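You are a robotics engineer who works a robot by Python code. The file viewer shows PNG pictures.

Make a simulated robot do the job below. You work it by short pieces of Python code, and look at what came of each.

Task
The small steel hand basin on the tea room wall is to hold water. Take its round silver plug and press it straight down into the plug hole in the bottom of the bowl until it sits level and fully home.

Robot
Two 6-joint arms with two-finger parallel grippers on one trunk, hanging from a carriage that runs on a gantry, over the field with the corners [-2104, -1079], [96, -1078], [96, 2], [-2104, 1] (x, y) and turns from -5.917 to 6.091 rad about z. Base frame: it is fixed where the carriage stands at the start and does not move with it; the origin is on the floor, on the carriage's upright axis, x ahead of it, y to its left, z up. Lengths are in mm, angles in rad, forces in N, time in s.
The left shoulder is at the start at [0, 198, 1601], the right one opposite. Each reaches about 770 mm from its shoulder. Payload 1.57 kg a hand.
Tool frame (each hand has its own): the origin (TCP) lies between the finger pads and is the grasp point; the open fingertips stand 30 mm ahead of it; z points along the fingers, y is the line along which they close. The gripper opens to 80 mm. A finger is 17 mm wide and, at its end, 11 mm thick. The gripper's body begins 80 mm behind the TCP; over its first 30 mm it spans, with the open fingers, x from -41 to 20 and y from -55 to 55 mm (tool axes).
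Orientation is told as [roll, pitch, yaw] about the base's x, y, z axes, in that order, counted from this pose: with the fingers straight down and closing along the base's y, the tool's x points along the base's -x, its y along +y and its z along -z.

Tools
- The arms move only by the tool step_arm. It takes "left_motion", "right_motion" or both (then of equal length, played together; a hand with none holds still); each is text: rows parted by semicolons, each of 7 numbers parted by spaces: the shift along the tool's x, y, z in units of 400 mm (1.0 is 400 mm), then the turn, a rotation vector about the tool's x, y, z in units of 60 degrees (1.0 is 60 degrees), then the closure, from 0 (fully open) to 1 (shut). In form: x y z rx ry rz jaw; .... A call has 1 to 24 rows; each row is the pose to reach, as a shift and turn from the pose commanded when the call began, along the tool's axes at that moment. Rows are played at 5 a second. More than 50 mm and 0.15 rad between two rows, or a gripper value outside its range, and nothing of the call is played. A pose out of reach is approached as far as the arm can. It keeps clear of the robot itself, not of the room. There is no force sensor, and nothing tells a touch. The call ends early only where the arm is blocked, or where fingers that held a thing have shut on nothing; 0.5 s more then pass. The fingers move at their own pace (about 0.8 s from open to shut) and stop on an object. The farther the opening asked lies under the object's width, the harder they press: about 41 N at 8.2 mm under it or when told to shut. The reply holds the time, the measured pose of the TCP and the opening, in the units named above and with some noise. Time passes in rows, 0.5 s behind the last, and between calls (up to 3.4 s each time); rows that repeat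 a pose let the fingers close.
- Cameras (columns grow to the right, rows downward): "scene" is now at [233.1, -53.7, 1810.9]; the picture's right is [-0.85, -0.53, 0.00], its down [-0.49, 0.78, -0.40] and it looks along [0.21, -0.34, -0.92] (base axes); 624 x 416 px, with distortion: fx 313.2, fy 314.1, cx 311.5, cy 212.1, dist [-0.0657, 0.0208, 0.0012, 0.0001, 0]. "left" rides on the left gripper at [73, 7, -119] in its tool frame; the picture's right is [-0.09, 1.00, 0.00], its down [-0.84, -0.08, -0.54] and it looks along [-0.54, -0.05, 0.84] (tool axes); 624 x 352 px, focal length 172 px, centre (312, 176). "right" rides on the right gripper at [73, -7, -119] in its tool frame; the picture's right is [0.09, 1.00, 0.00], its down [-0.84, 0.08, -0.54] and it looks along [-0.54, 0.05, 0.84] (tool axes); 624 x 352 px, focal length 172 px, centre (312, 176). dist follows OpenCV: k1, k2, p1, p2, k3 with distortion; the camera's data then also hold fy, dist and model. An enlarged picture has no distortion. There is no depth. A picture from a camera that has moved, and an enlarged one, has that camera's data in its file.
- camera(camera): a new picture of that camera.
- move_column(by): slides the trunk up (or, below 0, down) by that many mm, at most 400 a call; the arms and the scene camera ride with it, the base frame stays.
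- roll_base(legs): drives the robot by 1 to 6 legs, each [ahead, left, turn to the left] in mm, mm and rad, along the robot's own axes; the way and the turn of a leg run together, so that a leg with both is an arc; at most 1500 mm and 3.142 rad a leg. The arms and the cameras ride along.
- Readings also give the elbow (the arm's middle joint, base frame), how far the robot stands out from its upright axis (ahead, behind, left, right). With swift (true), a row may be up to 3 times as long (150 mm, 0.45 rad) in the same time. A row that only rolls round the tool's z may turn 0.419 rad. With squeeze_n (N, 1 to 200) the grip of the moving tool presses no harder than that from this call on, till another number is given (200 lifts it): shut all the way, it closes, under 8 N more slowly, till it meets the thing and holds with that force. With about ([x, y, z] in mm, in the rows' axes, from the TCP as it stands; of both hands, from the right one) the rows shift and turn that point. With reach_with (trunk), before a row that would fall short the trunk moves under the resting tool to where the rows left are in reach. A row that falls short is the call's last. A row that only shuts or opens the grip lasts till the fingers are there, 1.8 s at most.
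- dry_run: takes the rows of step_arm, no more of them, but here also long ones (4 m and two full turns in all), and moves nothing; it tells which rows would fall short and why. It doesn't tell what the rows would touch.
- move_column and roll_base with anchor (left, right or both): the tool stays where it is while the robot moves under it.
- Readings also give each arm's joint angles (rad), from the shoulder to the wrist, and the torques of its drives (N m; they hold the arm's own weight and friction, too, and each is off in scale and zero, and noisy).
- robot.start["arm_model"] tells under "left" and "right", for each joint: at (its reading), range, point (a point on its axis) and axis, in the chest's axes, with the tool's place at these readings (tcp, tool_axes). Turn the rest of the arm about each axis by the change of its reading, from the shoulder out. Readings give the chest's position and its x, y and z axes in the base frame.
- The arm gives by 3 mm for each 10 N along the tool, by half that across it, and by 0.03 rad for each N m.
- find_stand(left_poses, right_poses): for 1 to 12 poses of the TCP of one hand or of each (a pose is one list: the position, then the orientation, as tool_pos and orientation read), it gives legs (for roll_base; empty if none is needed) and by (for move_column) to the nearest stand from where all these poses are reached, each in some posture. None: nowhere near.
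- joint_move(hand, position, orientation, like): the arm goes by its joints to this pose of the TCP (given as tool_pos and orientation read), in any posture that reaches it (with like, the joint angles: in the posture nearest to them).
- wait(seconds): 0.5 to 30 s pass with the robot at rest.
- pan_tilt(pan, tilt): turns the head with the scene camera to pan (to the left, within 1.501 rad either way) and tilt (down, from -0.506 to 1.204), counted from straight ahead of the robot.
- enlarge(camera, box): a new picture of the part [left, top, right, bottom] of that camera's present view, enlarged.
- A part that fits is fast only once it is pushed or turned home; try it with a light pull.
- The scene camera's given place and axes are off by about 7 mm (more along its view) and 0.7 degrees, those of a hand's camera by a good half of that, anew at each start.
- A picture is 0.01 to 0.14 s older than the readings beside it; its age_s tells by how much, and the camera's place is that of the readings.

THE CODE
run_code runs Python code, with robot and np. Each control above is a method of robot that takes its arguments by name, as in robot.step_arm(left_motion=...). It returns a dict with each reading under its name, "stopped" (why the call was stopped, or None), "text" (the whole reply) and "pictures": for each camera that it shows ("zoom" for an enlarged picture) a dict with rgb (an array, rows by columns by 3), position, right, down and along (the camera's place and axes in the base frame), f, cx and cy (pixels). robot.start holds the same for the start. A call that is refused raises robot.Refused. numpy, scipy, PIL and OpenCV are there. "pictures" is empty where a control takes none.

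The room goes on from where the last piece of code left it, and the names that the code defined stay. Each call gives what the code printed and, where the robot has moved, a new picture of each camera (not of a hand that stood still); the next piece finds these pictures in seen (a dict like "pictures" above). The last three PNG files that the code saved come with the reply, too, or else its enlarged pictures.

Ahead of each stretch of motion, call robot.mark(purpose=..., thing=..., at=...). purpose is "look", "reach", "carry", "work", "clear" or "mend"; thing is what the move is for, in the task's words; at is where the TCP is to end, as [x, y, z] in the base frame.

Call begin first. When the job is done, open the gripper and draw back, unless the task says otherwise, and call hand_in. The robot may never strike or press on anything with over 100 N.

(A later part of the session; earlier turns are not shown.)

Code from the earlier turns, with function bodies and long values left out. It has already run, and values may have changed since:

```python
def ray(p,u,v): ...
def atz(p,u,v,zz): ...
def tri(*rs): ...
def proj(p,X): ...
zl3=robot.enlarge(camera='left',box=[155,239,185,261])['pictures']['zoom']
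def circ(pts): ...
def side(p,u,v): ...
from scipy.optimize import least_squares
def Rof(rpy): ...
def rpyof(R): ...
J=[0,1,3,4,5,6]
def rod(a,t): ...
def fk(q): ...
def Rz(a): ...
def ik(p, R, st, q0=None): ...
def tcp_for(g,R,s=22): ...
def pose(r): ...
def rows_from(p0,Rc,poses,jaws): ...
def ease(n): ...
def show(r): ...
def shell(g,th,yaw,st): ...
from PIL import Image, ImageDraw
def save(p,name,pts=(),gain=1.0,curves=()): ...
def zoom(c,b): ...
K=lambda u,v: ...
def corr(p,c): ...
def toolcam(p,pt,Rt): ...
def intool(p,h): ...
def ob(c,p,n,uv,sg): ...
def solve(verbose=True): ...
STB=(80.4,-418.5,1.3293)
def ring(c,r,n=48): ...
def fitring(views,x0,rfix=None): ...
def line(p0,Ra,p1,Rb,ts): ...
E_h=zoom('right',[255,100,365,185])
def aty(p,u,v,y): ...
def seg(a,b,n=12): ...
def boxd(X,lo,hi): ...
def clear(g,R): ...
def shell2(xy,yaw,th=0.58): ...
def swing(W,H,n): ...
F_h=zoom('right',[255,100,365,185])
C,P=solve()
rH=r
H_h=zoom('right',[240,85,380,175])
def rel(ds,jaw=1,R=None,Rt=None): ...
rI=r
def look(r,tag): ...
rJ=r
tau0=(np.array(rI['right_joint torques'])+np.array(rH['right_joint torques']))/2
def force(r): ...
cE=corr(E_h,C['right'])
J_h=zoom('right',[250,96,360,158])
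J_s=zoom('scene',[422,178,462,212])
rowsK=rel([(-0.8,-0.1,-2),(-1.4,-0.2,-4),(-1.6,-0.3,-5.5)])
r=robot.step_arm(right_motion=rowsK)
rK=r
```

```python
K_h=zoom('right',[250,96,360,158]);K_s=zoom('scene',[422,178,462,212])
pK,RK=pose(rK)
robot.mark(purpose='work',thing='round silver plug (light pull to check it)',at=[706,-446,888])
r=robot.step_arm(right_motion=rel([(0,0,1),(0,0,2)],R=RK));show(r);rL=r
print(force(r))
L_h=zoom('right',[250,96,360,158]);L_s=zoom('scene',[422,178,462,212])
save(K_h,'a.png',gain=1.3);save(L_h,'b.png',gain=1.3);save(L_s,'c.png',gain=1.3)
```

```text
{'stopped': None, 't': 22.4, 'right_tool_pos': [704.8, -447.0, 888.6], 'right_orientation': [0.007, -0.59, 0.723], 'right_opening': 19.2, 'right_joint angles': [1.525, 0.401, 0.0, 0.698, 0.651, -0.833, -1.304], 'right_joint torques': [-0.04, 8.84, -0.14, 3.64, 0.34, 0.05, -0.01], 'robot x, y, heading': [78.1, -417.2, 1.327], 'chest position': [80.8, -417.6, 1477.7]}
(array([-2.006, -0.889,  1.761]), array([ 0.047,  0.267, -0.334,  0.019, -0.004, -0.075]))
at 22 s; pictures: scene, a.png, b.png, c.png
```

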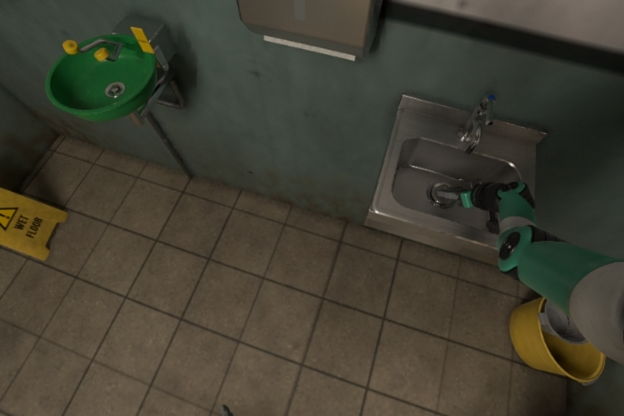

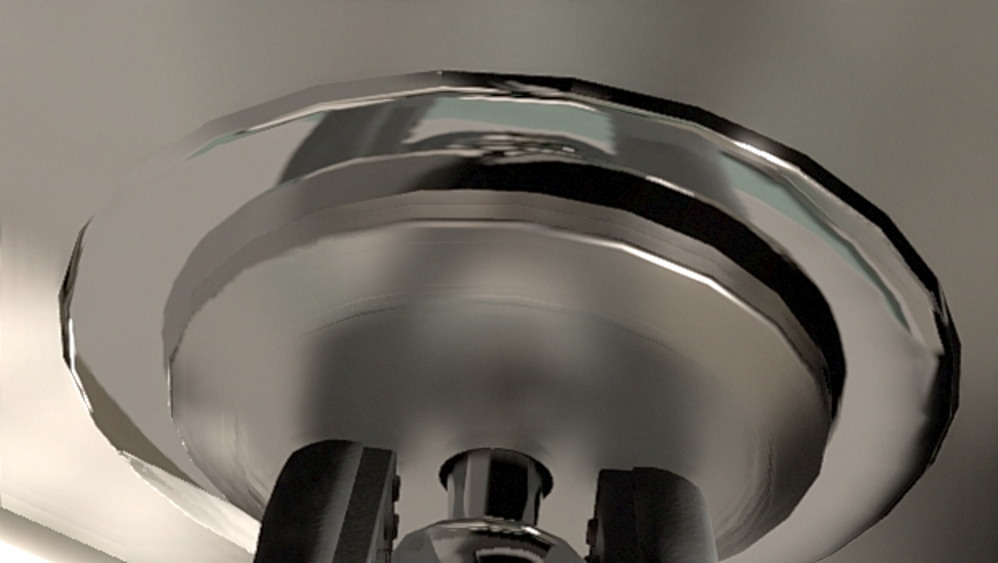

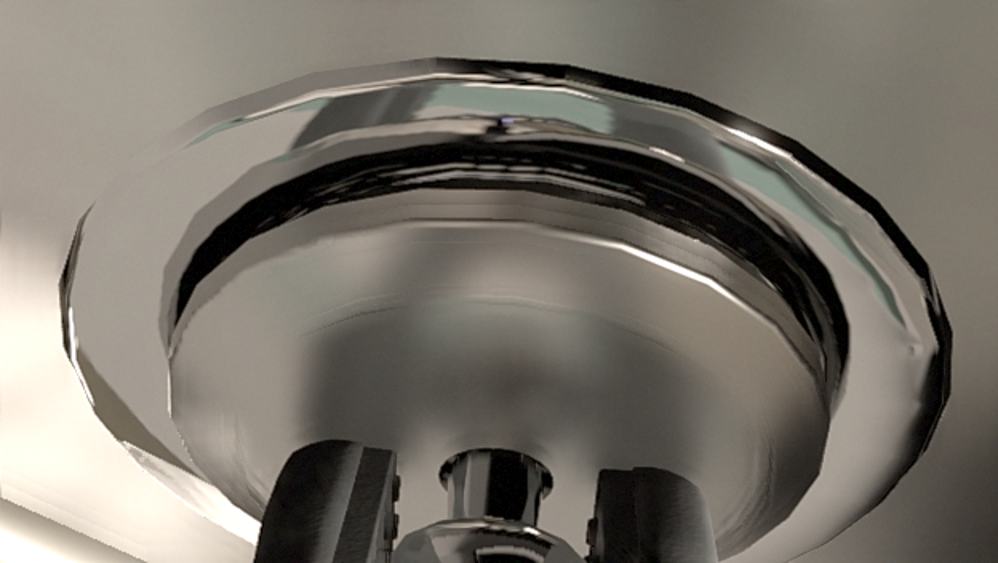

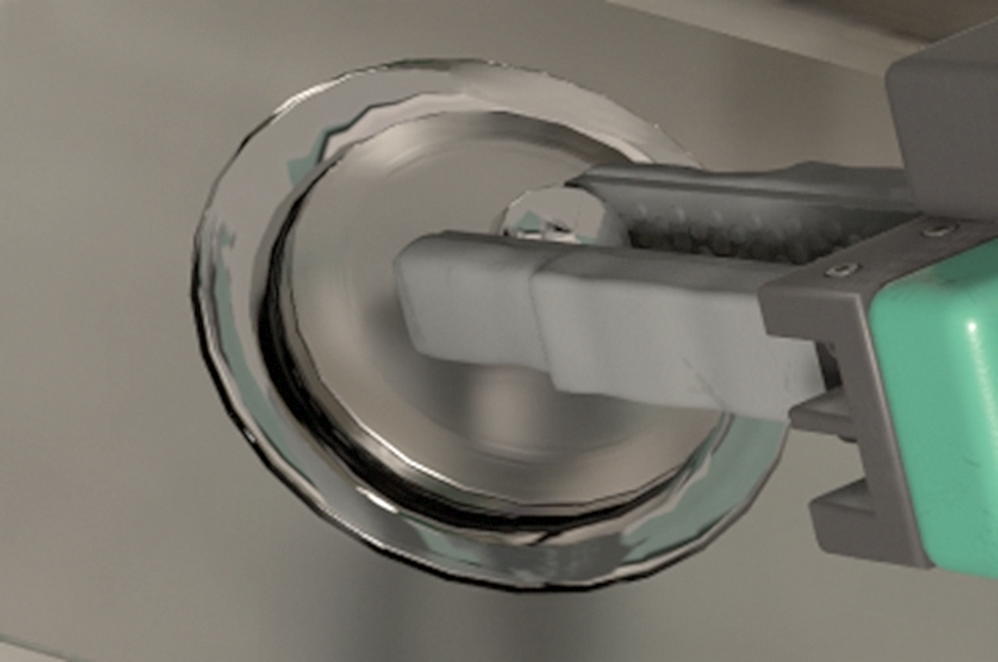

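```python
def big(p,name,box,k=4,gain=1.3,curves=()):
    a=(255*(np.clip(p['rgb']/255*gain,0,1))**0.7).astype(np.uint8)
    im=Image.fromarray(a).crop(box);im=im.resize((int(im.width*k),int(im.height*k)),Image.BICUBIC);im.save(name)
flK=[(441,71),(573,79),(697,106),(805,155),(885,217),(937,283),(959,347),(318,85),(215,118),(85,228),(59,298)]
plK=[(410,220),(518,222),(625,240),(715,277),(780,327),(818,380),(830,428),(820,475),(310,237),(235,270),(188,315),(168,365),(172,418),(200,460)]
cK=corr(K_h,C['right'])
print('flange',fitring([(cK,flK)],[714,-437,849,45.6],rfix=45.6))
print('plug',fitring([(cK,plK)],[714,-437,852,33.7],rfix=33.75))
save(K_s,'a.png',gain=1.3)
save(H_h,'b.png',gain=1.5)
big(zl3,'c.png',(260,60,624,270),k=2.7,gain=1.8)
```

```text
flange (array([ 714.334, -437.498,  849.028,   45.6  ]), np.float64(0.09058269991214911))
plug (array([ 715.274, -437.855,  852.64 ,   33.7  ]), np.float64(0.2956976265932453))
at 22 s; pictures: a.png, b.png, c.png
```

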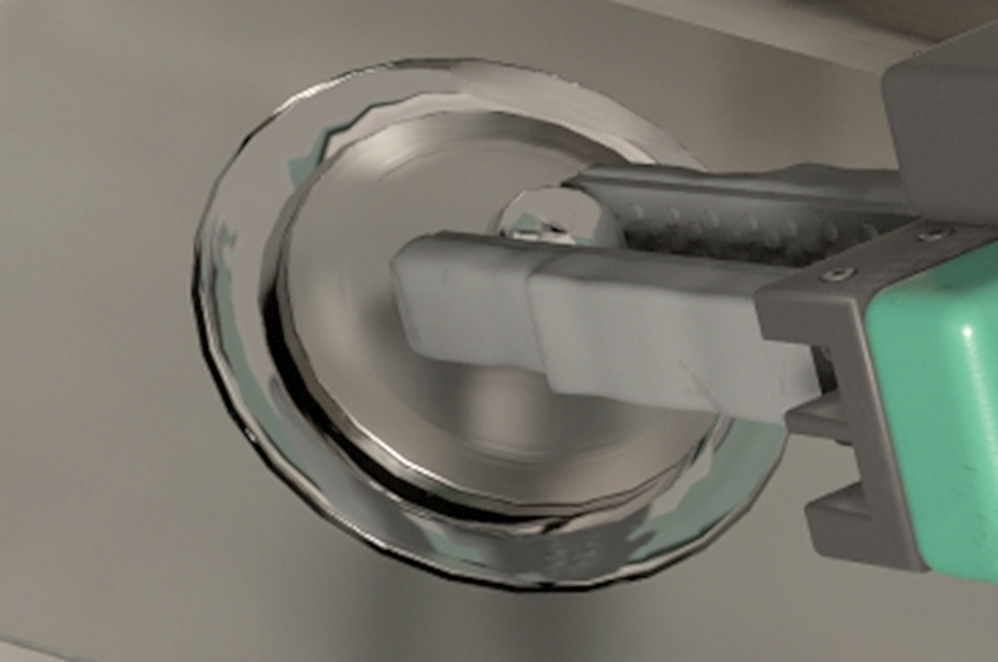

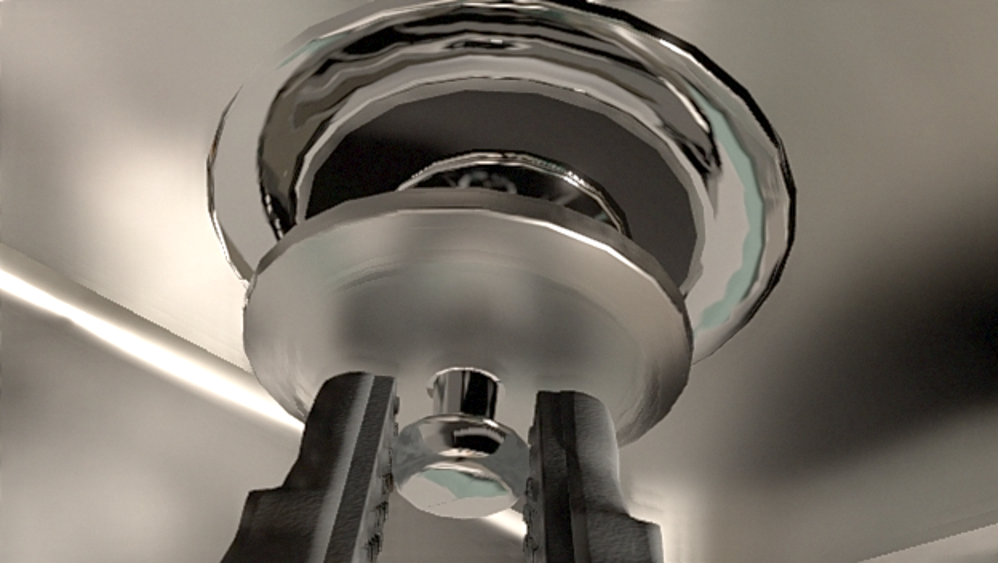

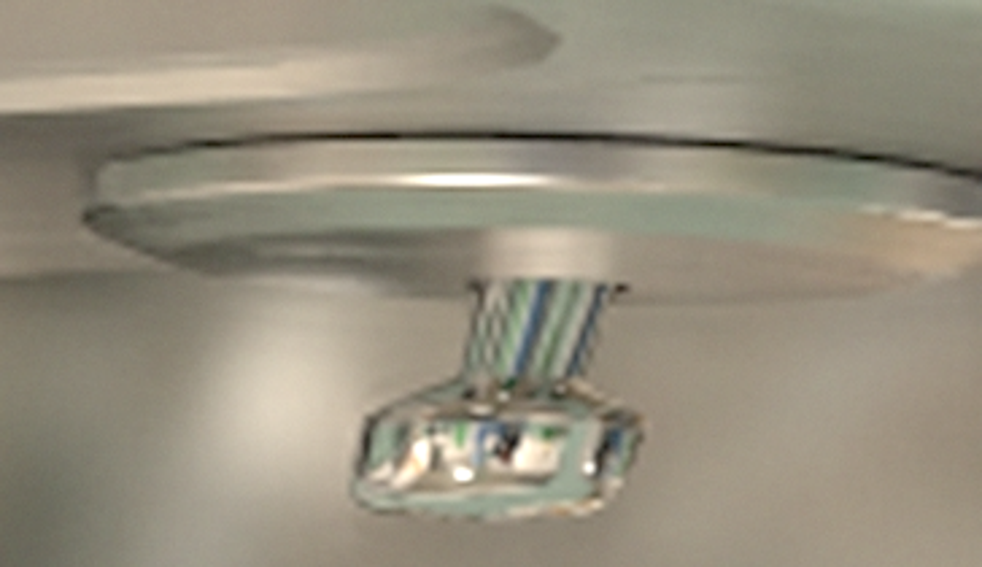

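```python
flJ=[(430,63),(563,69),(690,96),(797,145),(877,207),(928,275),(949,340),(310,77),(207,112),(80,222),(55,292)]
plJ=[(413,209),(520,210),(625,230),(714,268),(780,320),(818,372),(830,420),(820,468),(312,226),(238,259),(190,305),(171,355),(175,408),(203,452)]
flJs=[(192,295),(208,368),(245,437),(298,498),(365,547),(440,580),(520,594),(600,591),(672,567),(735,525)]
plJs=[(470,116),(540,122),(605,152),(400,128),(340,162),(300,215),(284,275),(290,335),(322,395),(368,445),(430,485),(500,507),(570,511),(635,492),(690,455),(720,415)]
flKs=[(u,v-2.5) for u,v in flJs]
plKs=[(475,111),(545,118),(610,148),(405,123),(345,157),(305,210),(288,270),(295,330),(327,390),(372,440),(434,479),(504,501),(574,505),(638,488),(692,450)]
def norm_cam(c,fl,freez):
    if freez: x,sd=fitring([(c,fl)],[714,-437,849,45.6],rfix=45.6)
    else:
        pts=np.array([atz(c,*K(*uv),849)[:2] for uv in fl]);s_=least_squares(lambda x:np.linalg.norm(pts-x,axis=1)-45.6,[714,-437]);x=np.r_[s_.x,849];sd=s_.fun.std()
    q=dict(c);q['position']=c['position']-x[:3];return q,x[:3],sd
def fitplug(views):
    def res(x):
        n=np.array([x[3],x[4],1]);o=[]
        for c,uvs in views:
            for uv in uvs:
                oo,d=ray(c,*K(*uv));X=oo+d*((x[:3]-oo)@n)/(d@n);o.append(np.linalg.norm(X-x[:3])-x[5])
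        return np.array(o)
    s_=least_squares(res,[0,0,4,0,0,33.7]);return s_.x[:3].round(2),np.degrees(s_.x[3:5]).round(2),s_.x[5].round(2),s_.fun.std().round(2)
import cv2
def polar(c,zz,r0=26,r1=50,cen=(0,0)):
    a=np.radians(np.linspace(0,360,1000));rr=np.linspace(r1,r0,240)
    X=np.stack([cen[0]+rr[:,None]*np.cos(a),cen[1]+rr[:,None]*np.sin(a),zz+0*rr[:,None]*a],-1)-c['position']
    w=X@c['along'];u=c['cx']+c['f']*(X@c['right'])/w;v=c['cy']+c['f']*(X@c['down'])/w
    im=cv2.remap((255*np.clip(c['rgb']/255*1.3,0,1)**0.7).astype(np.uint8),u.astype(np.float32),v.astype(np.float32),cv2.INTER_CUBIC)
    for rv in (33.7,45.6): im[int((r1-rv)*10),::8]=(255,0,0)
    return im
NC={}
for tag,h,s_,fl,pl,fls,pls in (('J',J_h,J_s,flJ,plJ,flJs,plJs),('K',K_h,K_s,flK,plK,flKs,plKs)):
    a,xa,sa=norm_cam(corr(h,C['right']),fl,True);b,xb,sb=norm_cam(corr(s_,C['scene']),fls,False)
    NC[tag]=(a,b)
    print(tag,xa,round(sa,2),xb,round(sb,2),fitplug([(a,pl),(b,pls)]))
Image.fromarray(np.vstack([polar(NC[t][i],4.0) for i in (0,1) for t in 'JK'])).save('a.png')
```

```text
J [ 714.324 -437.702  849.607] 0.1 [ 714.36  -437.682  849.   ] 0.13 (array([ 0.08, -0.32,  4.14]), array([ 0.39, -0.76]), np.float64(33.78), np.float64(0.31))
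K [ 714.334 -437.498  849.028] 0.09 [ 714.531 -437.642  849.   ] 0.12 (array([ 0.57, -0.76,  4.28]), array([ 0.08, -0.7 ]), np.float64(33.63), np.float64(0.27))
at 22 s; pictures: a.png
```

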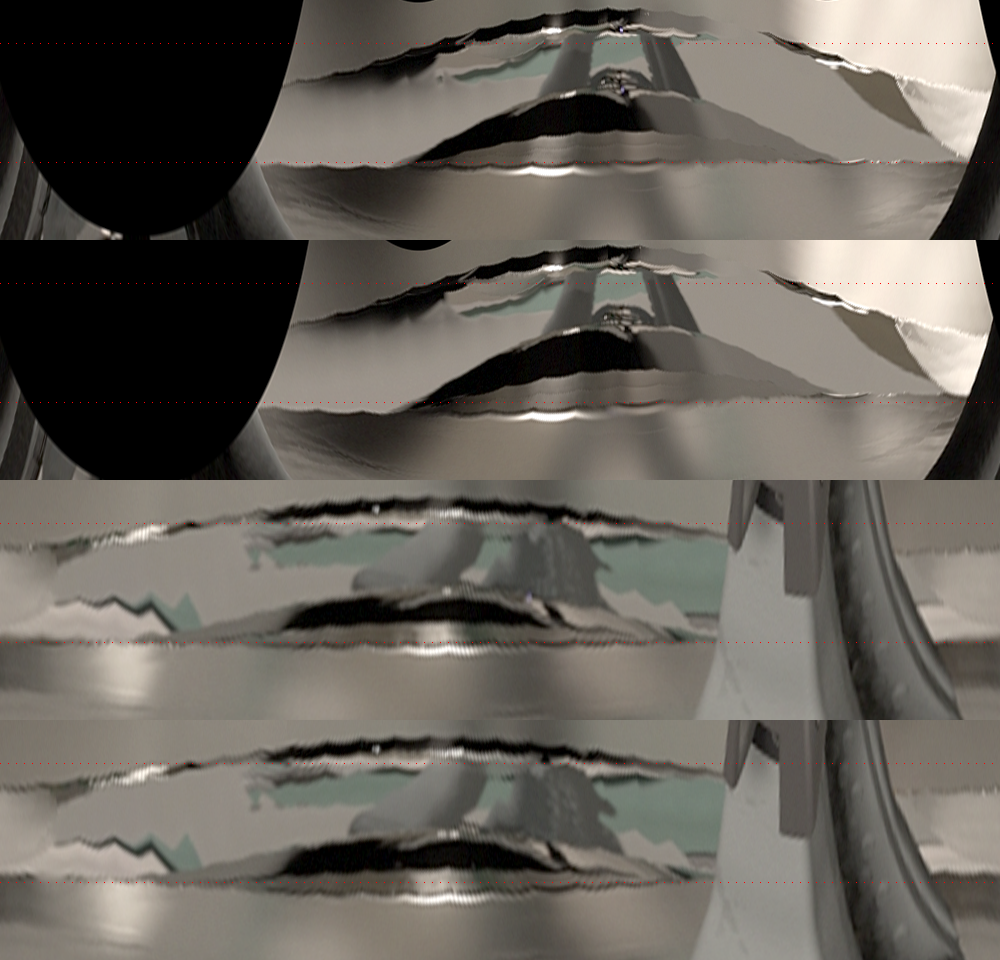

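```python
rowsM=rel([(0,0,4),(-0.1,0.2,11),(-0.2,0.3,17)],R=RK)
print(robot.dry_run(right_motion=rowsM)['text'])
robot.mark(purpose='mend',thing='round silver plug',at=[705,-446,905])
r=robot.step_arm(right_motion=rowsM);show(r);rM=r;print(force(r))
M_h=zoom('right',[245,78,373,154]);M_s=zoom('scene',[422,176,462,212])
save(M_h,'a.png',gain=1.3);save(M_s,'b.png',gain=1.3)
```

```text
every row is in reach
{'stopped': None, 't': 23.3, 'right_tool_pos': [704.3, -448.2, 904.4], 'right_orientation': [0.005, -0.593, 0.724], 'right_opening': 19.2, 'right_joint angles': [1.527, 0.344, 0.0, 0.88, 0.592, -0.932, -1.213], 'right_joint torques': [-0.17, 8.43, -0.13, 3.69, 0.52, 0.1, -0.07], 'robot x, y, heading': [78.1, -417.2, 1.327], 'chest position': [80.8, -417.6, 1477.8]}
(array([-1.395, -0.211,  1.176]), array([-0.103,  0.737, -0.332, -0.067, -0.049, -0.015]))
at 23 s; pictures: scene, right, a.png, b.png
```

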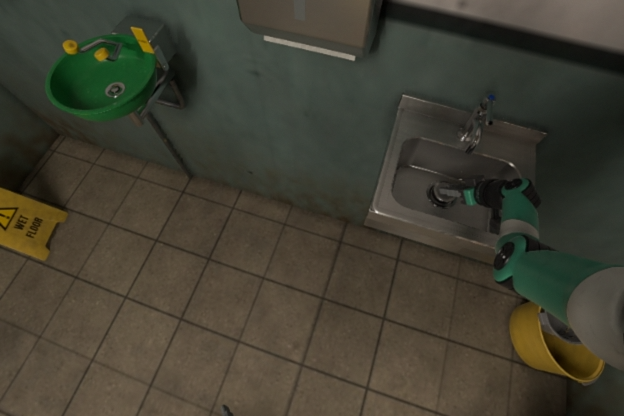

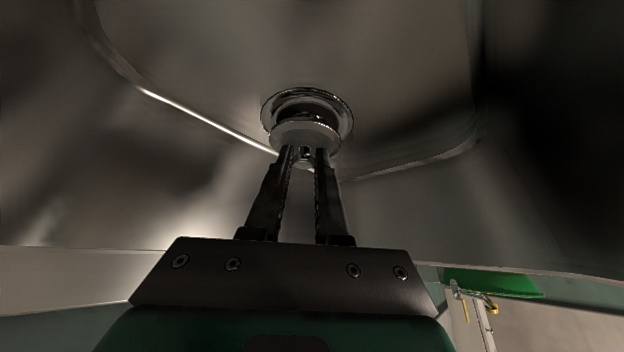

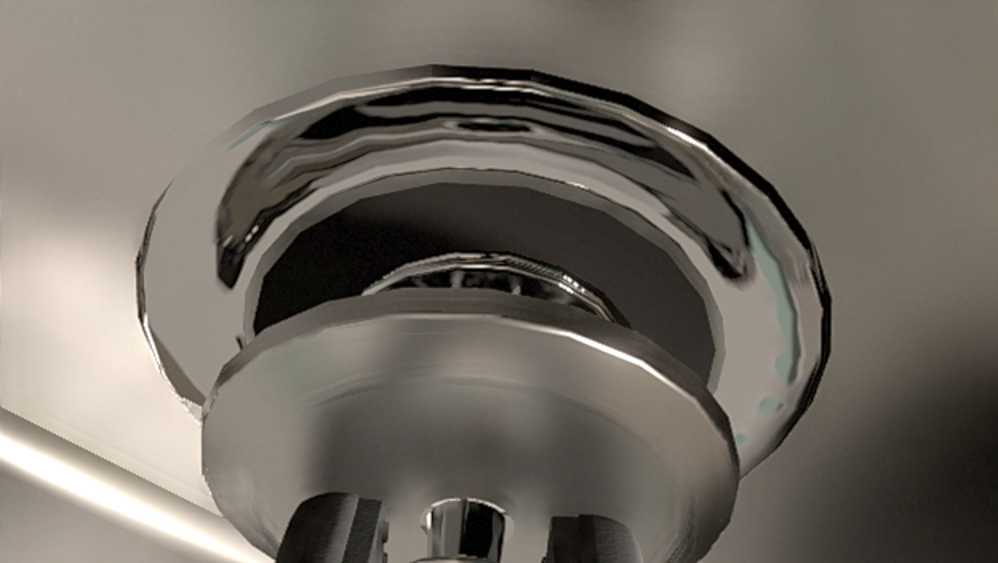

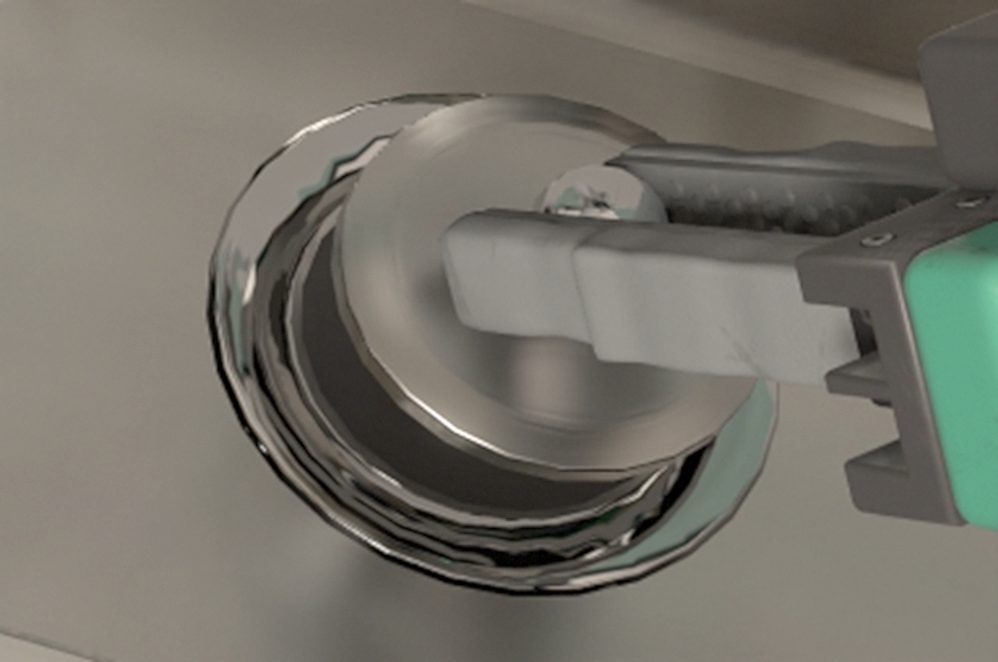

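```python
flM=[(430,65),(532,69),(627,91),(710,130),(773,183),(815,242),(830,300),(335,78),(252,109),(160,200),(137,262)]
plM=[(405,314),(495,316),(580,334),(653,367),(708,410),(735,455),(738,500),(320,328),(255,356),(215,393),(202,435),(205,480),(230,520)]
flMs=[(207,312),(222,385),(260,450),(315,510),(385,556),(460,586),(540,596),(615,589),(680,563),(735,520)]
plMs=[(525,95),(595,104),(660,137),(455,103),(395,137),(355,185),(340,245),(347,305),(378,360),(425,412),(485,447),(555,468),(625,469),(690,450),(740,412)]
a,xa,sa=norm_cam(corr(M_h,C['right']),flM,True);b,xb,sb=norm_cam(corr(M_s,C['scene']),flMs,False)
print(xa,sa,xb,sb,fitplug([(a,plM),(b,plMs)]))
pM,RM=pose(rM);print(pM+RM@[0,0,24])
```

```text
[ 714.55  -436.358  848.126] 0.1480644153165457 [ 714.542 -437.848  849.   ] 0.293796900946209 (array([-0.29, -1.2 , 22.45]), array([0.84, 0.43]), np.float64(33.85), np.float64(0.16))
[ 714.268 -439.226  884.498]
at 23 s; pictures: none, as the robot has not moved
```

```python
rowsN=rel([(0,0.4,-3),(0,0.7,-8),(0,0.7,-13),(0,0.7,-17),(-0.2,0.7,-20.5),(-1.0,0.8,-24),(-1.6,0.9,-26.5),(-1.9,1.0,-28)],R=RK)
print(robot.dry_run(right_motion=rowsN)['text'])
robot.mark(purpose='work',thing='round silver plug into the plug hole',at=[705,-446,886])
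r=robot.step_arm(right_motion=rowsN);show(r);rN=r;print(force(r))
N_h=zoom('right',[250,96,360,158]);N_s=zoom('scene',[422,178,462,212])
save(N_h,'a.png',gain=1.3);save(N_s,'b.png',gain=1.3)
```

```text
every row is in reach
{'stopped': 'stopped in row 8 (right hand): the arm was blocked; the commanded pose is now the measured one', 't': 25.5, 'right_tool_pos': [703.3, -446.4, 885.9], 'right_orientation': [0.01, -0.606, 0.728], 'right_opening': 19.2, 'right_joint angles': [1.532, 0.412, 0.0, 0.665, 0.684, -0.822, -1.347], 'right_joint torques': [-0.18, 9.3, -0.11, 2.79, 0.21, 0.53, -0.05], 'robot x, y, heading': [78.3, -417.2, 1.327], 'chest position': [81.0, -417.6, 1477.2]}
(array([ 1.792, -0.21 , -3.625]), array([-0.009, -0.295,  0.275,  0.002,  0.008, -0.035]))
at 25 s; pictures: scene, right, a.png, b.png
```

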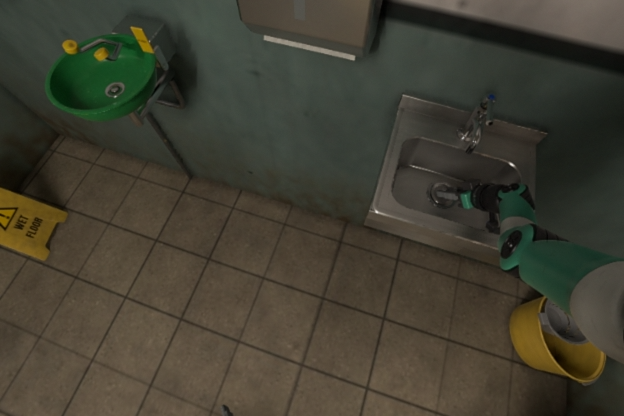

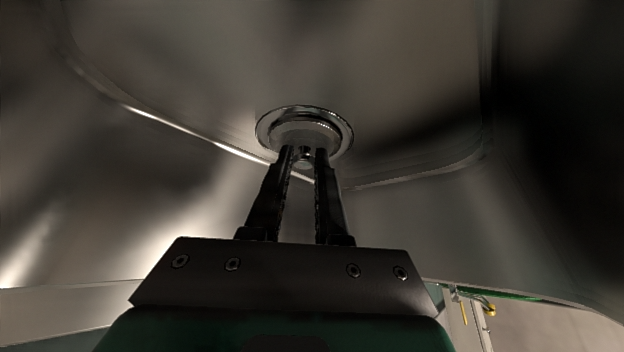

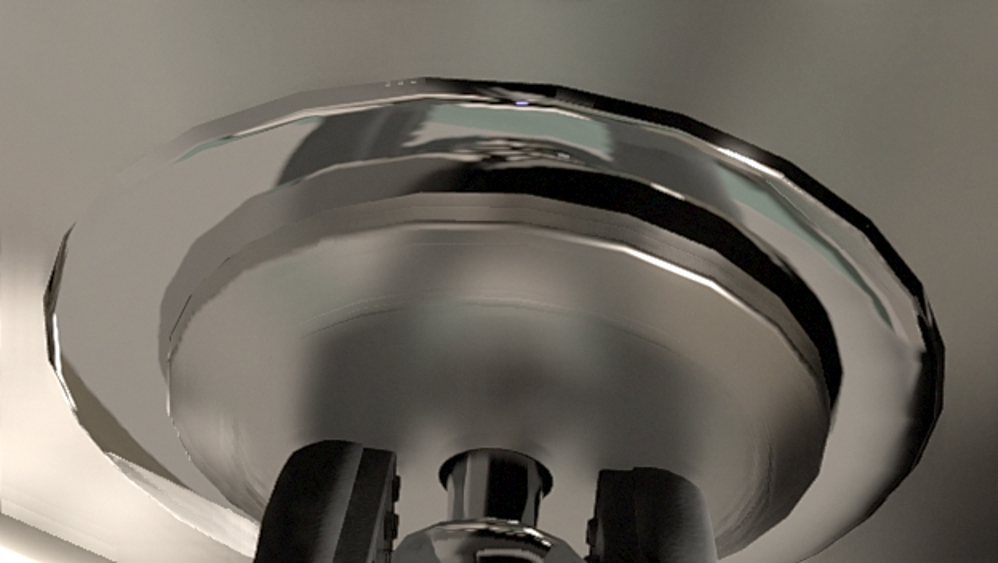

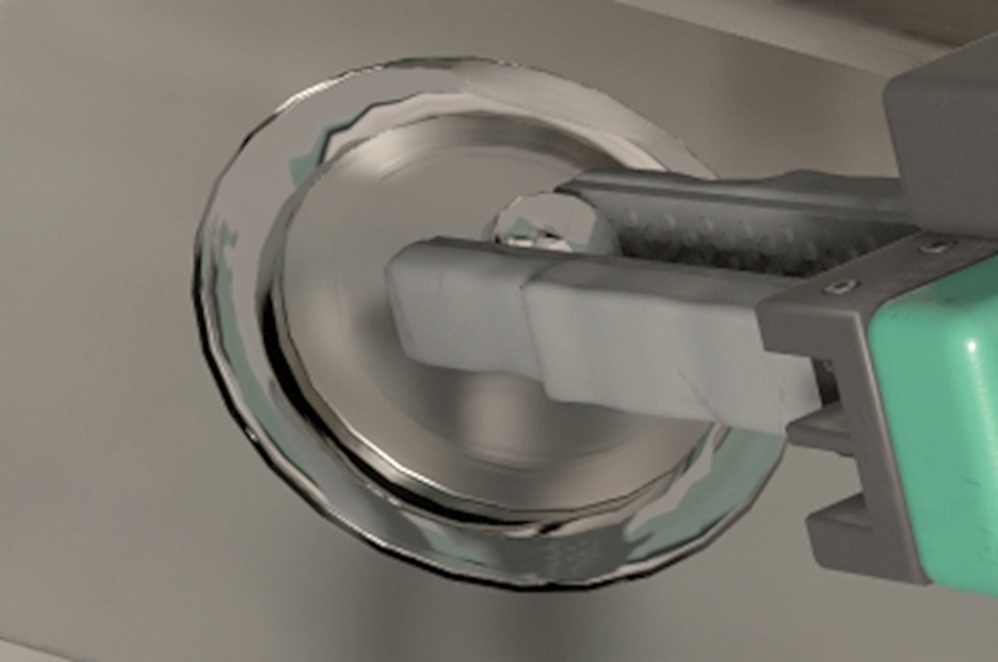

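```python
flN=[(422,77),(555,85),(683,113),(785,160),(868,220),(920,286),(944,350),(303,92),(200,124),(72,228),(43,298)]
plN=[(412,221),(518,223),(625,243),(714,281),(780,332),(818,384),(830,430),(820,477),(310,238),(235,270),(188,315),(168,365),(172,418),(200,460)]
flNs=[(u+0.5,v-3) for u,v in flJs]
plNs=[(u-1,v-0.5) for u,v in plJs]
a,xa,sa=norm_cam(corr(N_h,C['right']),flN,True);b,xb,sb=norm_cam(corr(N_s,C['scene']),flNs,False)
print(xa,sa,xb,sb,fitplug([(a,plN),(b,plNs)]))
NC['N']=(a,b)
Image.fromarray(np.vstack([polar(NC[t][i],4.0) for i in (0,1) for t in 'JN'])).save('a.png')
```

```text
[ 714.175 -437.175  849.233] 0.09598929212635395 [ 714.448 -437.702  849.   ] 0.12344150120268971 (array([-0.66, -0.05,  4.35]), array([ 0.24, -1.15]), np.float64(33.71), np.float64(0.32))
at 25 s; pictures: a.png
```

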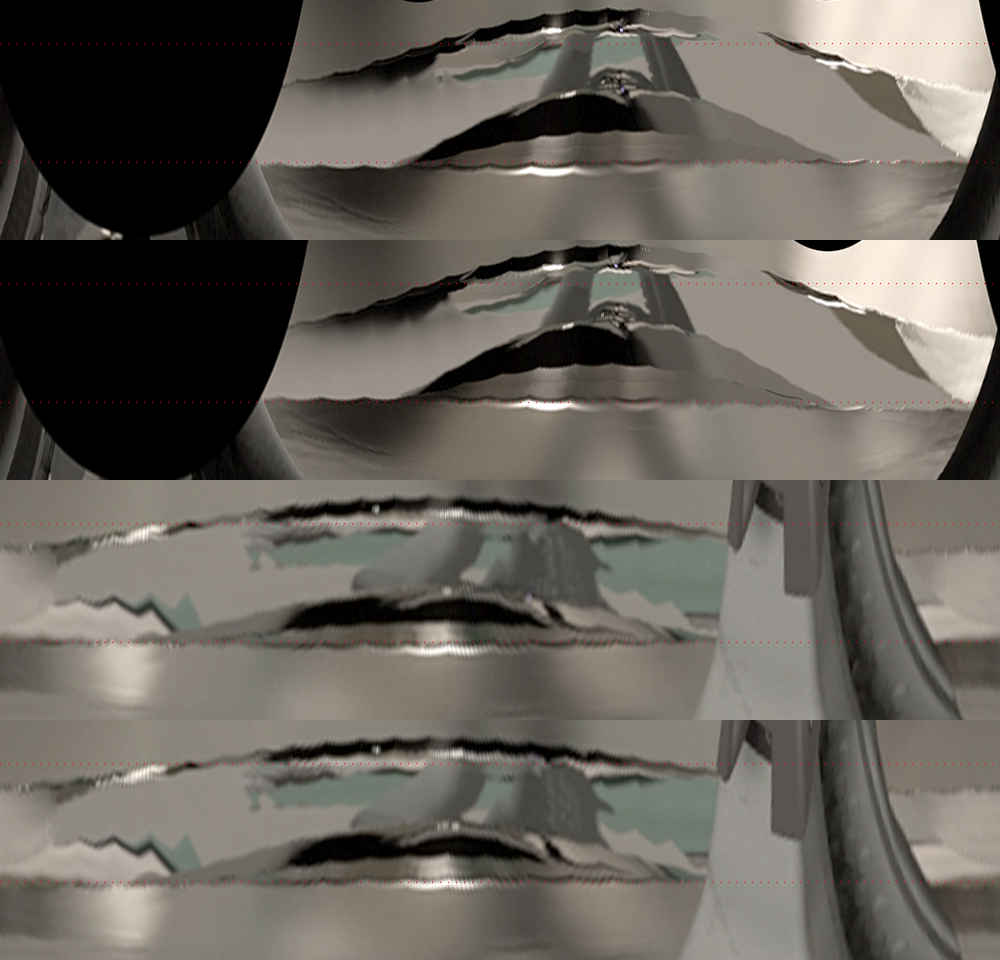

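```python
def gray(p): return cv2.GaussianBlur(cv2.cvtColor(p['rgb'].astype(np.uint8),cv2.COLOR_RGB2GRAY).astype(np.float32),(0,0),1.0)
def shift(pa,pb,box,m=16):
    x0,y0,x1,y1=[int(v/1.6) for v in box];A=gray(pa)[y0:y1,x0:x1];Bf=cv2.copyMakeBorder(gray(pb),m,m,m,m,cv2.BORDER_REPLICATE)[y0:y1+2*m,x0:x1+2*m]
    S=cv2.matchTemplate(Bf,A,cv2.TM_CCOEFF_NORMED);j,i=np.unravel_index(S.argmax(),S.shape)
    f=lambda a,b,c:(a-c)/(2*(a-2*b+c))
    try: return np.array([i-m+f(*S[j,i-1:i+2]),j-m+f(*S[j-1:j+2,i]),S.max()]).round(2)
    except Exception: return np.array([i-m,j-m,S.max()])
def cmp(h0,h1,s0,s1):
    print(' hand view px (0.155 mm): flange',shift(h0,h1,(660,70,900,200)),'plug',shift(h0,h1,(580,225,740,310)),'finger',shift(h0,h1,(590,450,720,530)))
    print(' scene px (0.26 mm): flange',shift(s0,s1,(200,50,400,150)),'plug',shift(s0,s1,(370,105,480,180)),'finger',shift(s0,s1,(370,230,480,370)))
print('K->L');cmp(K_h,L_h,K_s,L_s)
pN,RN=pose(rN)
robot.mark(purpose='work',thing='round silver plug (light pull to check it)',at=[703,-446,887])
r=robot.step_arm(right_motion=rel([(0,0,0.6),(0,0,1.2)],R=RN));show(r);rO=r;print(force(r))
zz=robot.enlarge(camera='right',box=[250,96,360,158]);print(zz.keys());O_h=zz['pictures']['zoom'];O_s=zoom('scene',[422,178,462,212])
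cmp(N_h,O_h,N_s,O_s)
save(O_h,'a.png',gain=1.3);save(O_s,'b.png',gain=1.3)
```

```text
K->L
 hand view px (0.155 mm): flange [-3.98 -8.02  0.9 ] plug [-0.02  0.01  0.99] finger [-0.02  0.01  1.  ]
 scene px (0.26 mm): flange [-0.    0.15  0.97] plug [ 2.11 -0.17  0.98] finger [ 2.2  -0.43  1.  ]
{'stopped': None, 't': 26.3, 'right_tool_pos': [705.3, -448.0, 887.6], 'right_orientation': [0.009, -0.602, 0.727], 'right_opening': 19.2, 'right_joint angles': [1.532, 0.412, 0.0, 0.668, 0.679, -0.824, -1.34], 'right_joint torques': [-0.48, 8.79, -0.15, 3.48, 0.34, 0.04, -0.01], 'robot x, y, heading': [78.1, -417.2, 1.327], 'chest position': [80.8, -417.6, 1477.7]}
(array([-1.064,  0.038,  0.197]), array([ 0.105,  0.104, -0.354,  0.058,  0.01 , -0.075]))
dict_keys(['stopped', 'text', '5.67 times; it has an f, cx and cy of its own', 'pictures'])
 hand view px (0.155 mm): flange [ 3.64 -4.84  0.93] plug [ 0.07 -0.04  0.99] finger [ 0.   -0.04  1.  ]
 scene px (0.26 mm): flange [-1.38  0.73  0.97] plug [ 2.15 -0.23  0.98] finger [ 3.49 -1.47  0.99]
at 26 s; pictures: scene, a.png, b.png
```

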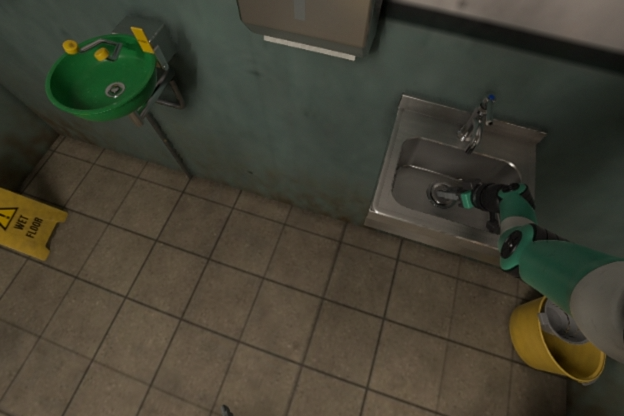

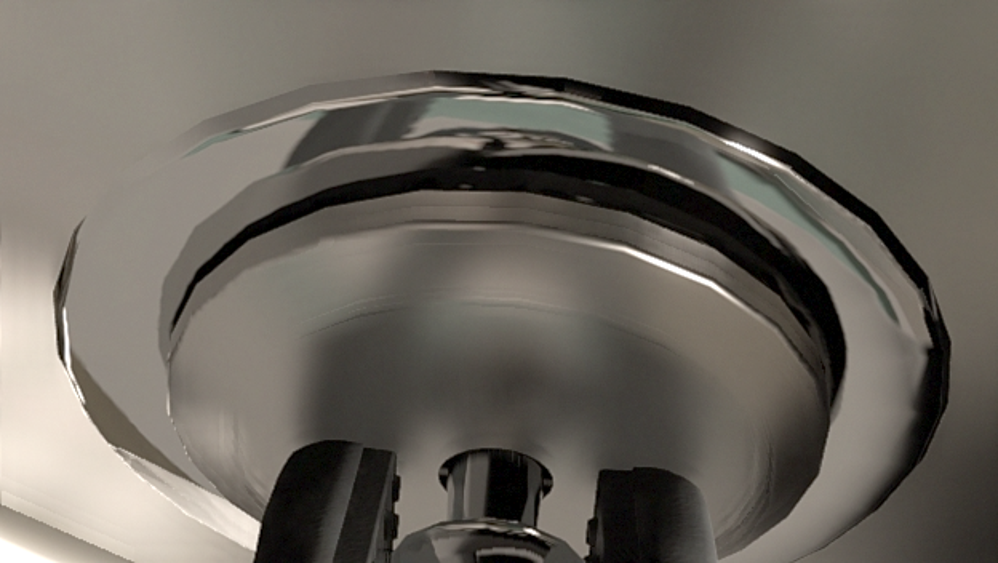

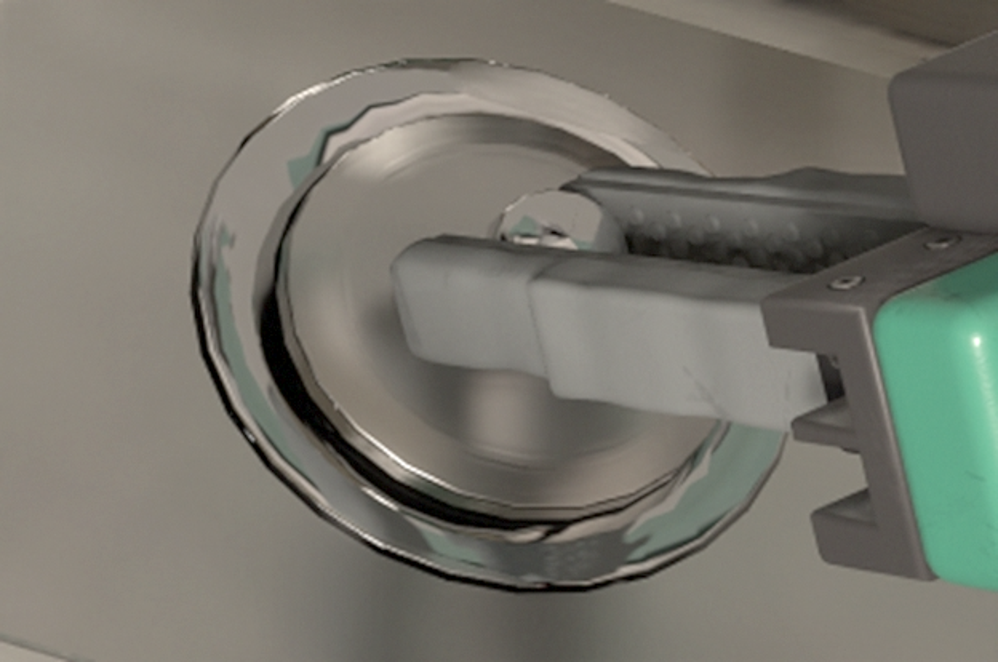

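```python
robot.mark(purpose='work',thing='round silver plug (light pull to check it)',at=[705,-447,891])
r=robot.step_arm(right_motion=rel([(0,0,1.8),(0,0,3.5)],R=RN));show(r);rP=r;print(force(r))
P_h=zoom('right',[250,96,360,158]);P_s=zoom('scene',[422,178,462,212])
print(shift(O_h,P_h,(660,70,900,200),m=30),shift(O_h,P_h,(580,225,740,310)))
save(P_h,'a.png',gain=1.6);save(P_s,'b.png',gain=1.3)
```

```text
{'stopped': None, 't': 27.0, 'right_tool_pos': [703.1, -447.7, 889.9], 'right_orientation': [0.009, -0.602, 0.727], 'right_opening': 19.2, 'right_joint angles': [1.534, 0.391, 0.0, 0.723, 0.66, -0.85, -1.314], 'right_joint torques': [0.15, 8.7, -0.12, 3.72, 0.51, 0.08, -0.09], 'robot x, y, heading': [78.1, -417.2, 1.327], 'chest position': [80.7, -417.6, 1477.8]}
(array([-2.22 , -0.939,  2.6  ]), array([-0.125,  0.653, -0.233, -0.085, -0.04 ,  0.005]))
[ -8.46 -11.79   0.69] [-0.03  0.01  0.99]
at 27 s; pictures: scene, right, a.png, b.png
```

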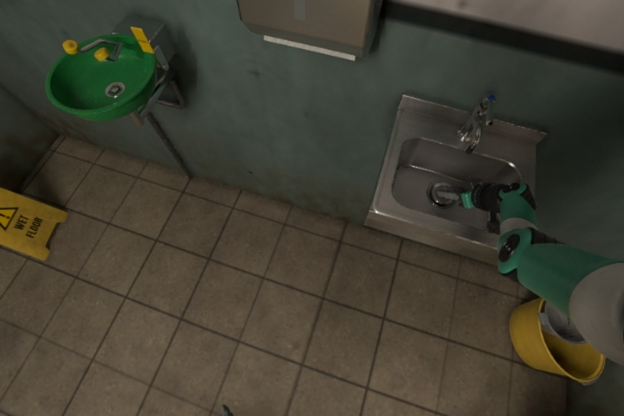

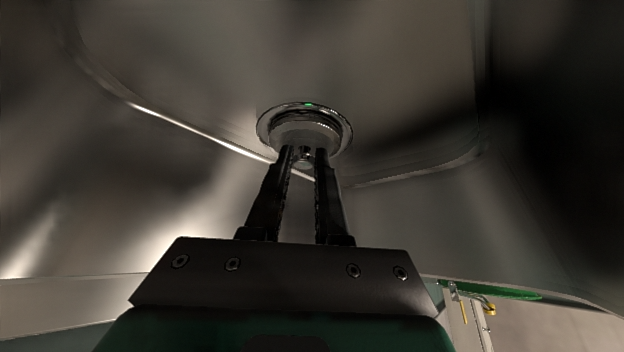

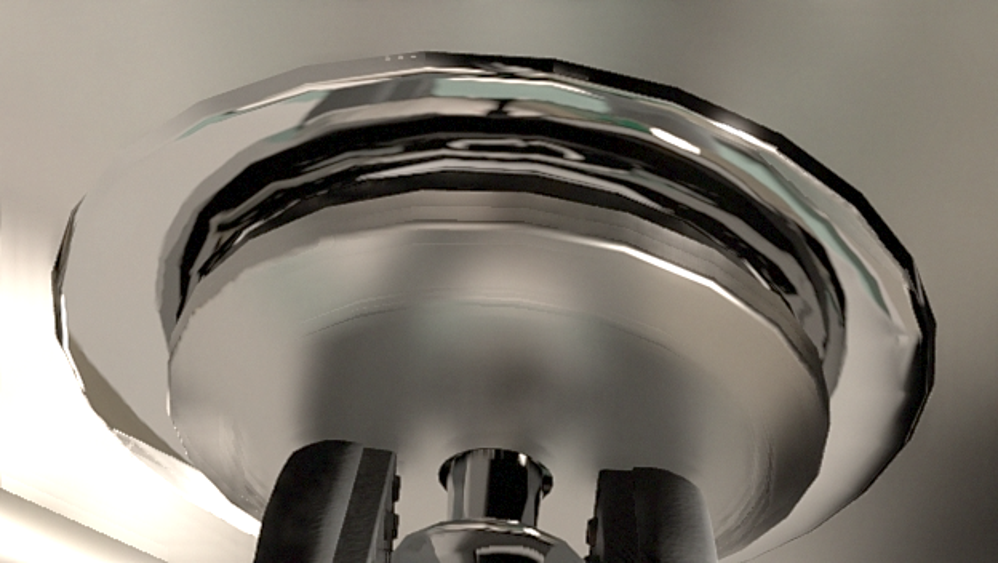

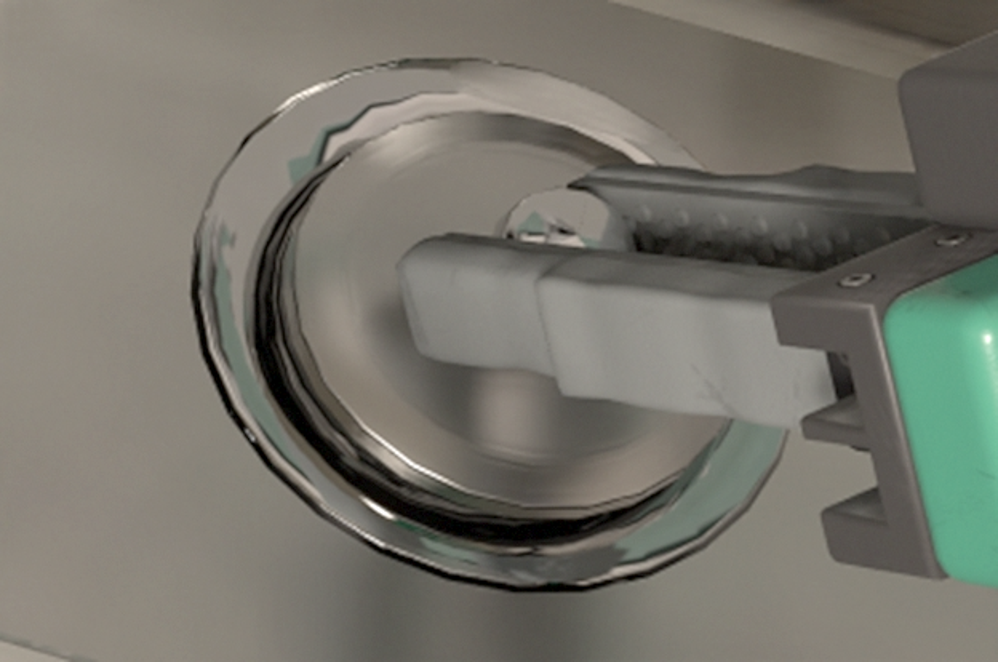

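```python
robot.mark(purpose='mend',thing='round silver plug',at=[704,-447,945])
r=robot.move_column(by=55);show(r)
robot.mark(purpose='carry',thing='round silver plug',at=[704,-447,897])
r=robot.move_column(by=-49);show(r);rQ=r;print(force(r))
Q_h=zoom('right',[245,86,373,162]);Q_s=zoom('scene',[422,176,462,212])
save(Q_h,'a.png',gain=1.3);save(Q_s,'b.png',gain=1.3)
```

```text
{'stopped': None, 't': 28.4, 'right_tool_pos': [704.5, -447.5, 946.4], 'right_orientation': [0.009, -0.602, 0.727], 'right_opening': 19.2, 'right_joint angles': [1.532, 0.394, 0.0, 0.714, 0.663, -0.846, -1.319], 'right_joint torques': [-0.45, 8.72, -0.18, 3.54, 0.36, 0.04, 0.0], 'robot x, y, heading': [78.1, -417.2, 1.327], 'chest position': [80.9, -416.5, 1533.1]}
{'stopped': None, 't': 29.4, 'right_tool_pos': [703.4, -447.2, 897.0], 'right_orientation': [0.009, -0.602, 0.727], 'right_opening': 19.2, 'right_joint angles': [1.531, 0.394, 0.0, 0.714, 0.663, -0.845, -1.318], 'right_joint torques': [0.26, 8.84, -0.21, 3.42, 0.53, 0.18, -0.1], 'robot x, y, heading': [78.1, -417.2, 1.327], 'chest position': [81.2, -416.1, 1483.5]}
(array([-1.645, -0.954,  1.907]), array([-0.216,  0.558,  0.062, -0.133, -0.047,  0.015]))
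at 29 s; pictures: scene, right, left, a.png, b.png
```

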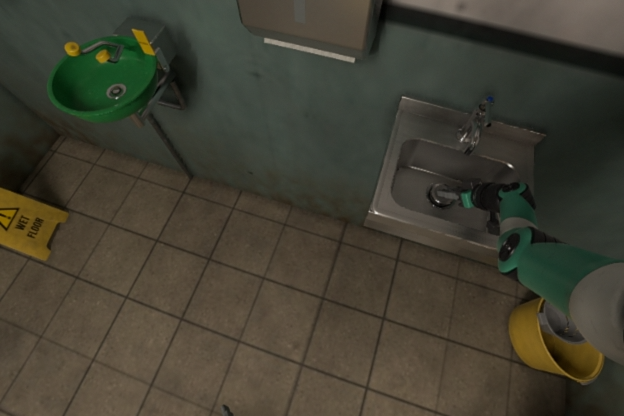

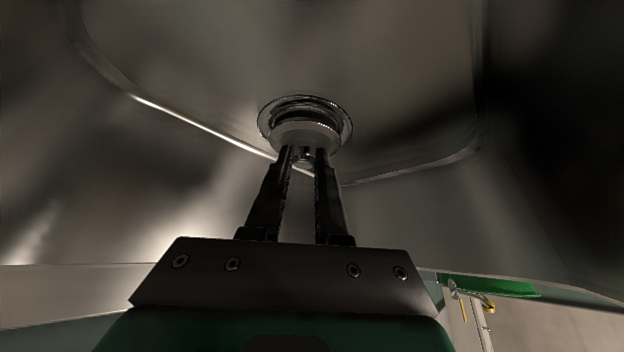

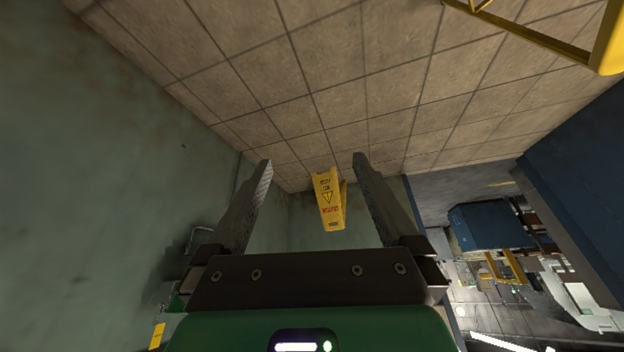

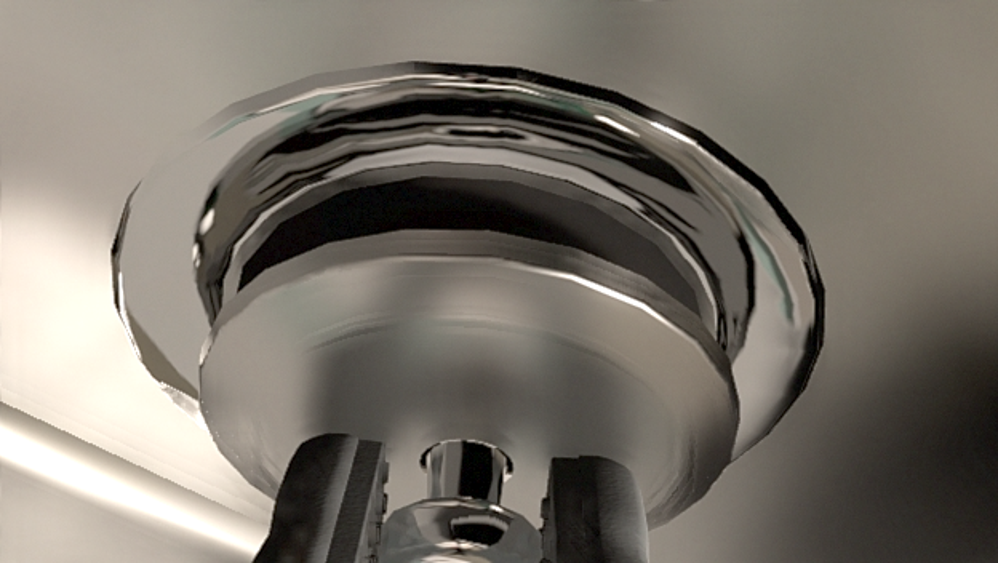

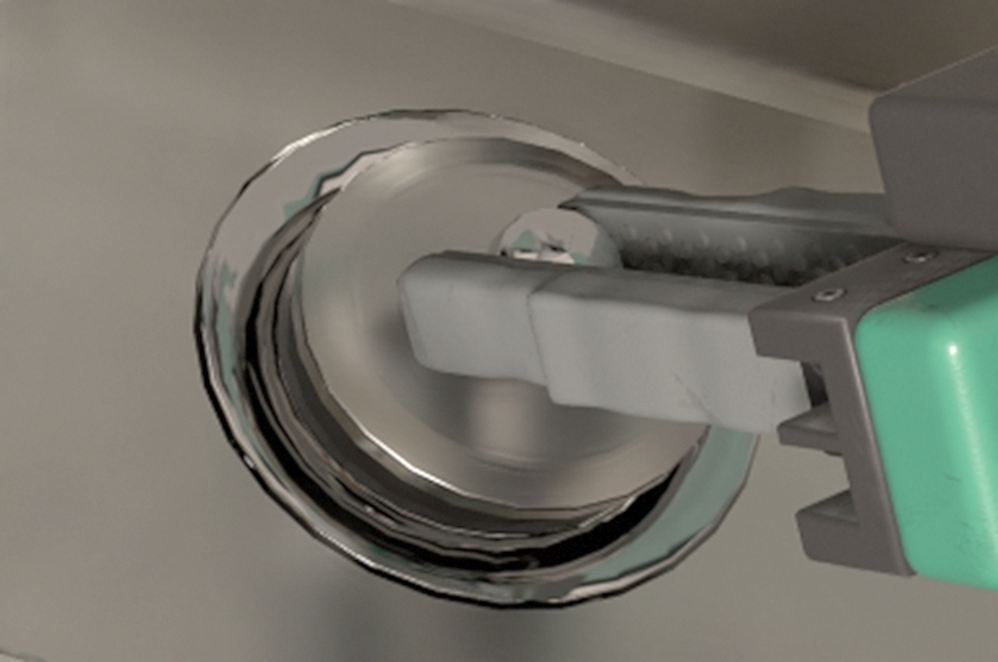

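```python
flQ=[(415,61),(522,67),(620,90),(705,130),(768,183),(810,241),(825,297),(316,74),(230,104),(135,192),(111,254)]
plQ=[(u,v-58.5) for u,v in plM]
flQs=[(194,330),(208,400),(245,468),(297,523),(362,570),(435,598),(515,609),(590,603),(655,578),(710,535)]
plQs=[(485,138),(555,147),(615,178),(418,147),(358,180),(318,228),(302,288),(308,345),(338,402),(385,448),(445,487),(510,507),(580,509),(643,492),(695,453)]
a,xa,sa=norm_cam(corr(Q_h,C['right']),flQ,True);b,xb,sb=norm_cam(corr(Q_s,C['scene']),flQs,False)
print(xa,sa,xb,sb,fitplug([(a,plQ),(b,plQs)]))
Q_hp=zoom('right',[255,100,365,185])
save(F_h,'a.png',gain=1.2);save(Q_hp,'b.png',gain=1.2)
pQ,RQ=pose(rQ);print(pQ+RQ@[0,0,24])
```

```text
[ 713.721 -437.99   849.264] 0.1288765273484311 [ 714.502 -437.359  849.   ] 0.11214798050956665 (array([-1.58, -0.54, 15.09]), array([ 0.32, -0.44]), np.float64(33.65), np.float64(0.26))
[ 713.411 -438.006  877.22 ]
at 29 s; pictures: a.png, b.png
```

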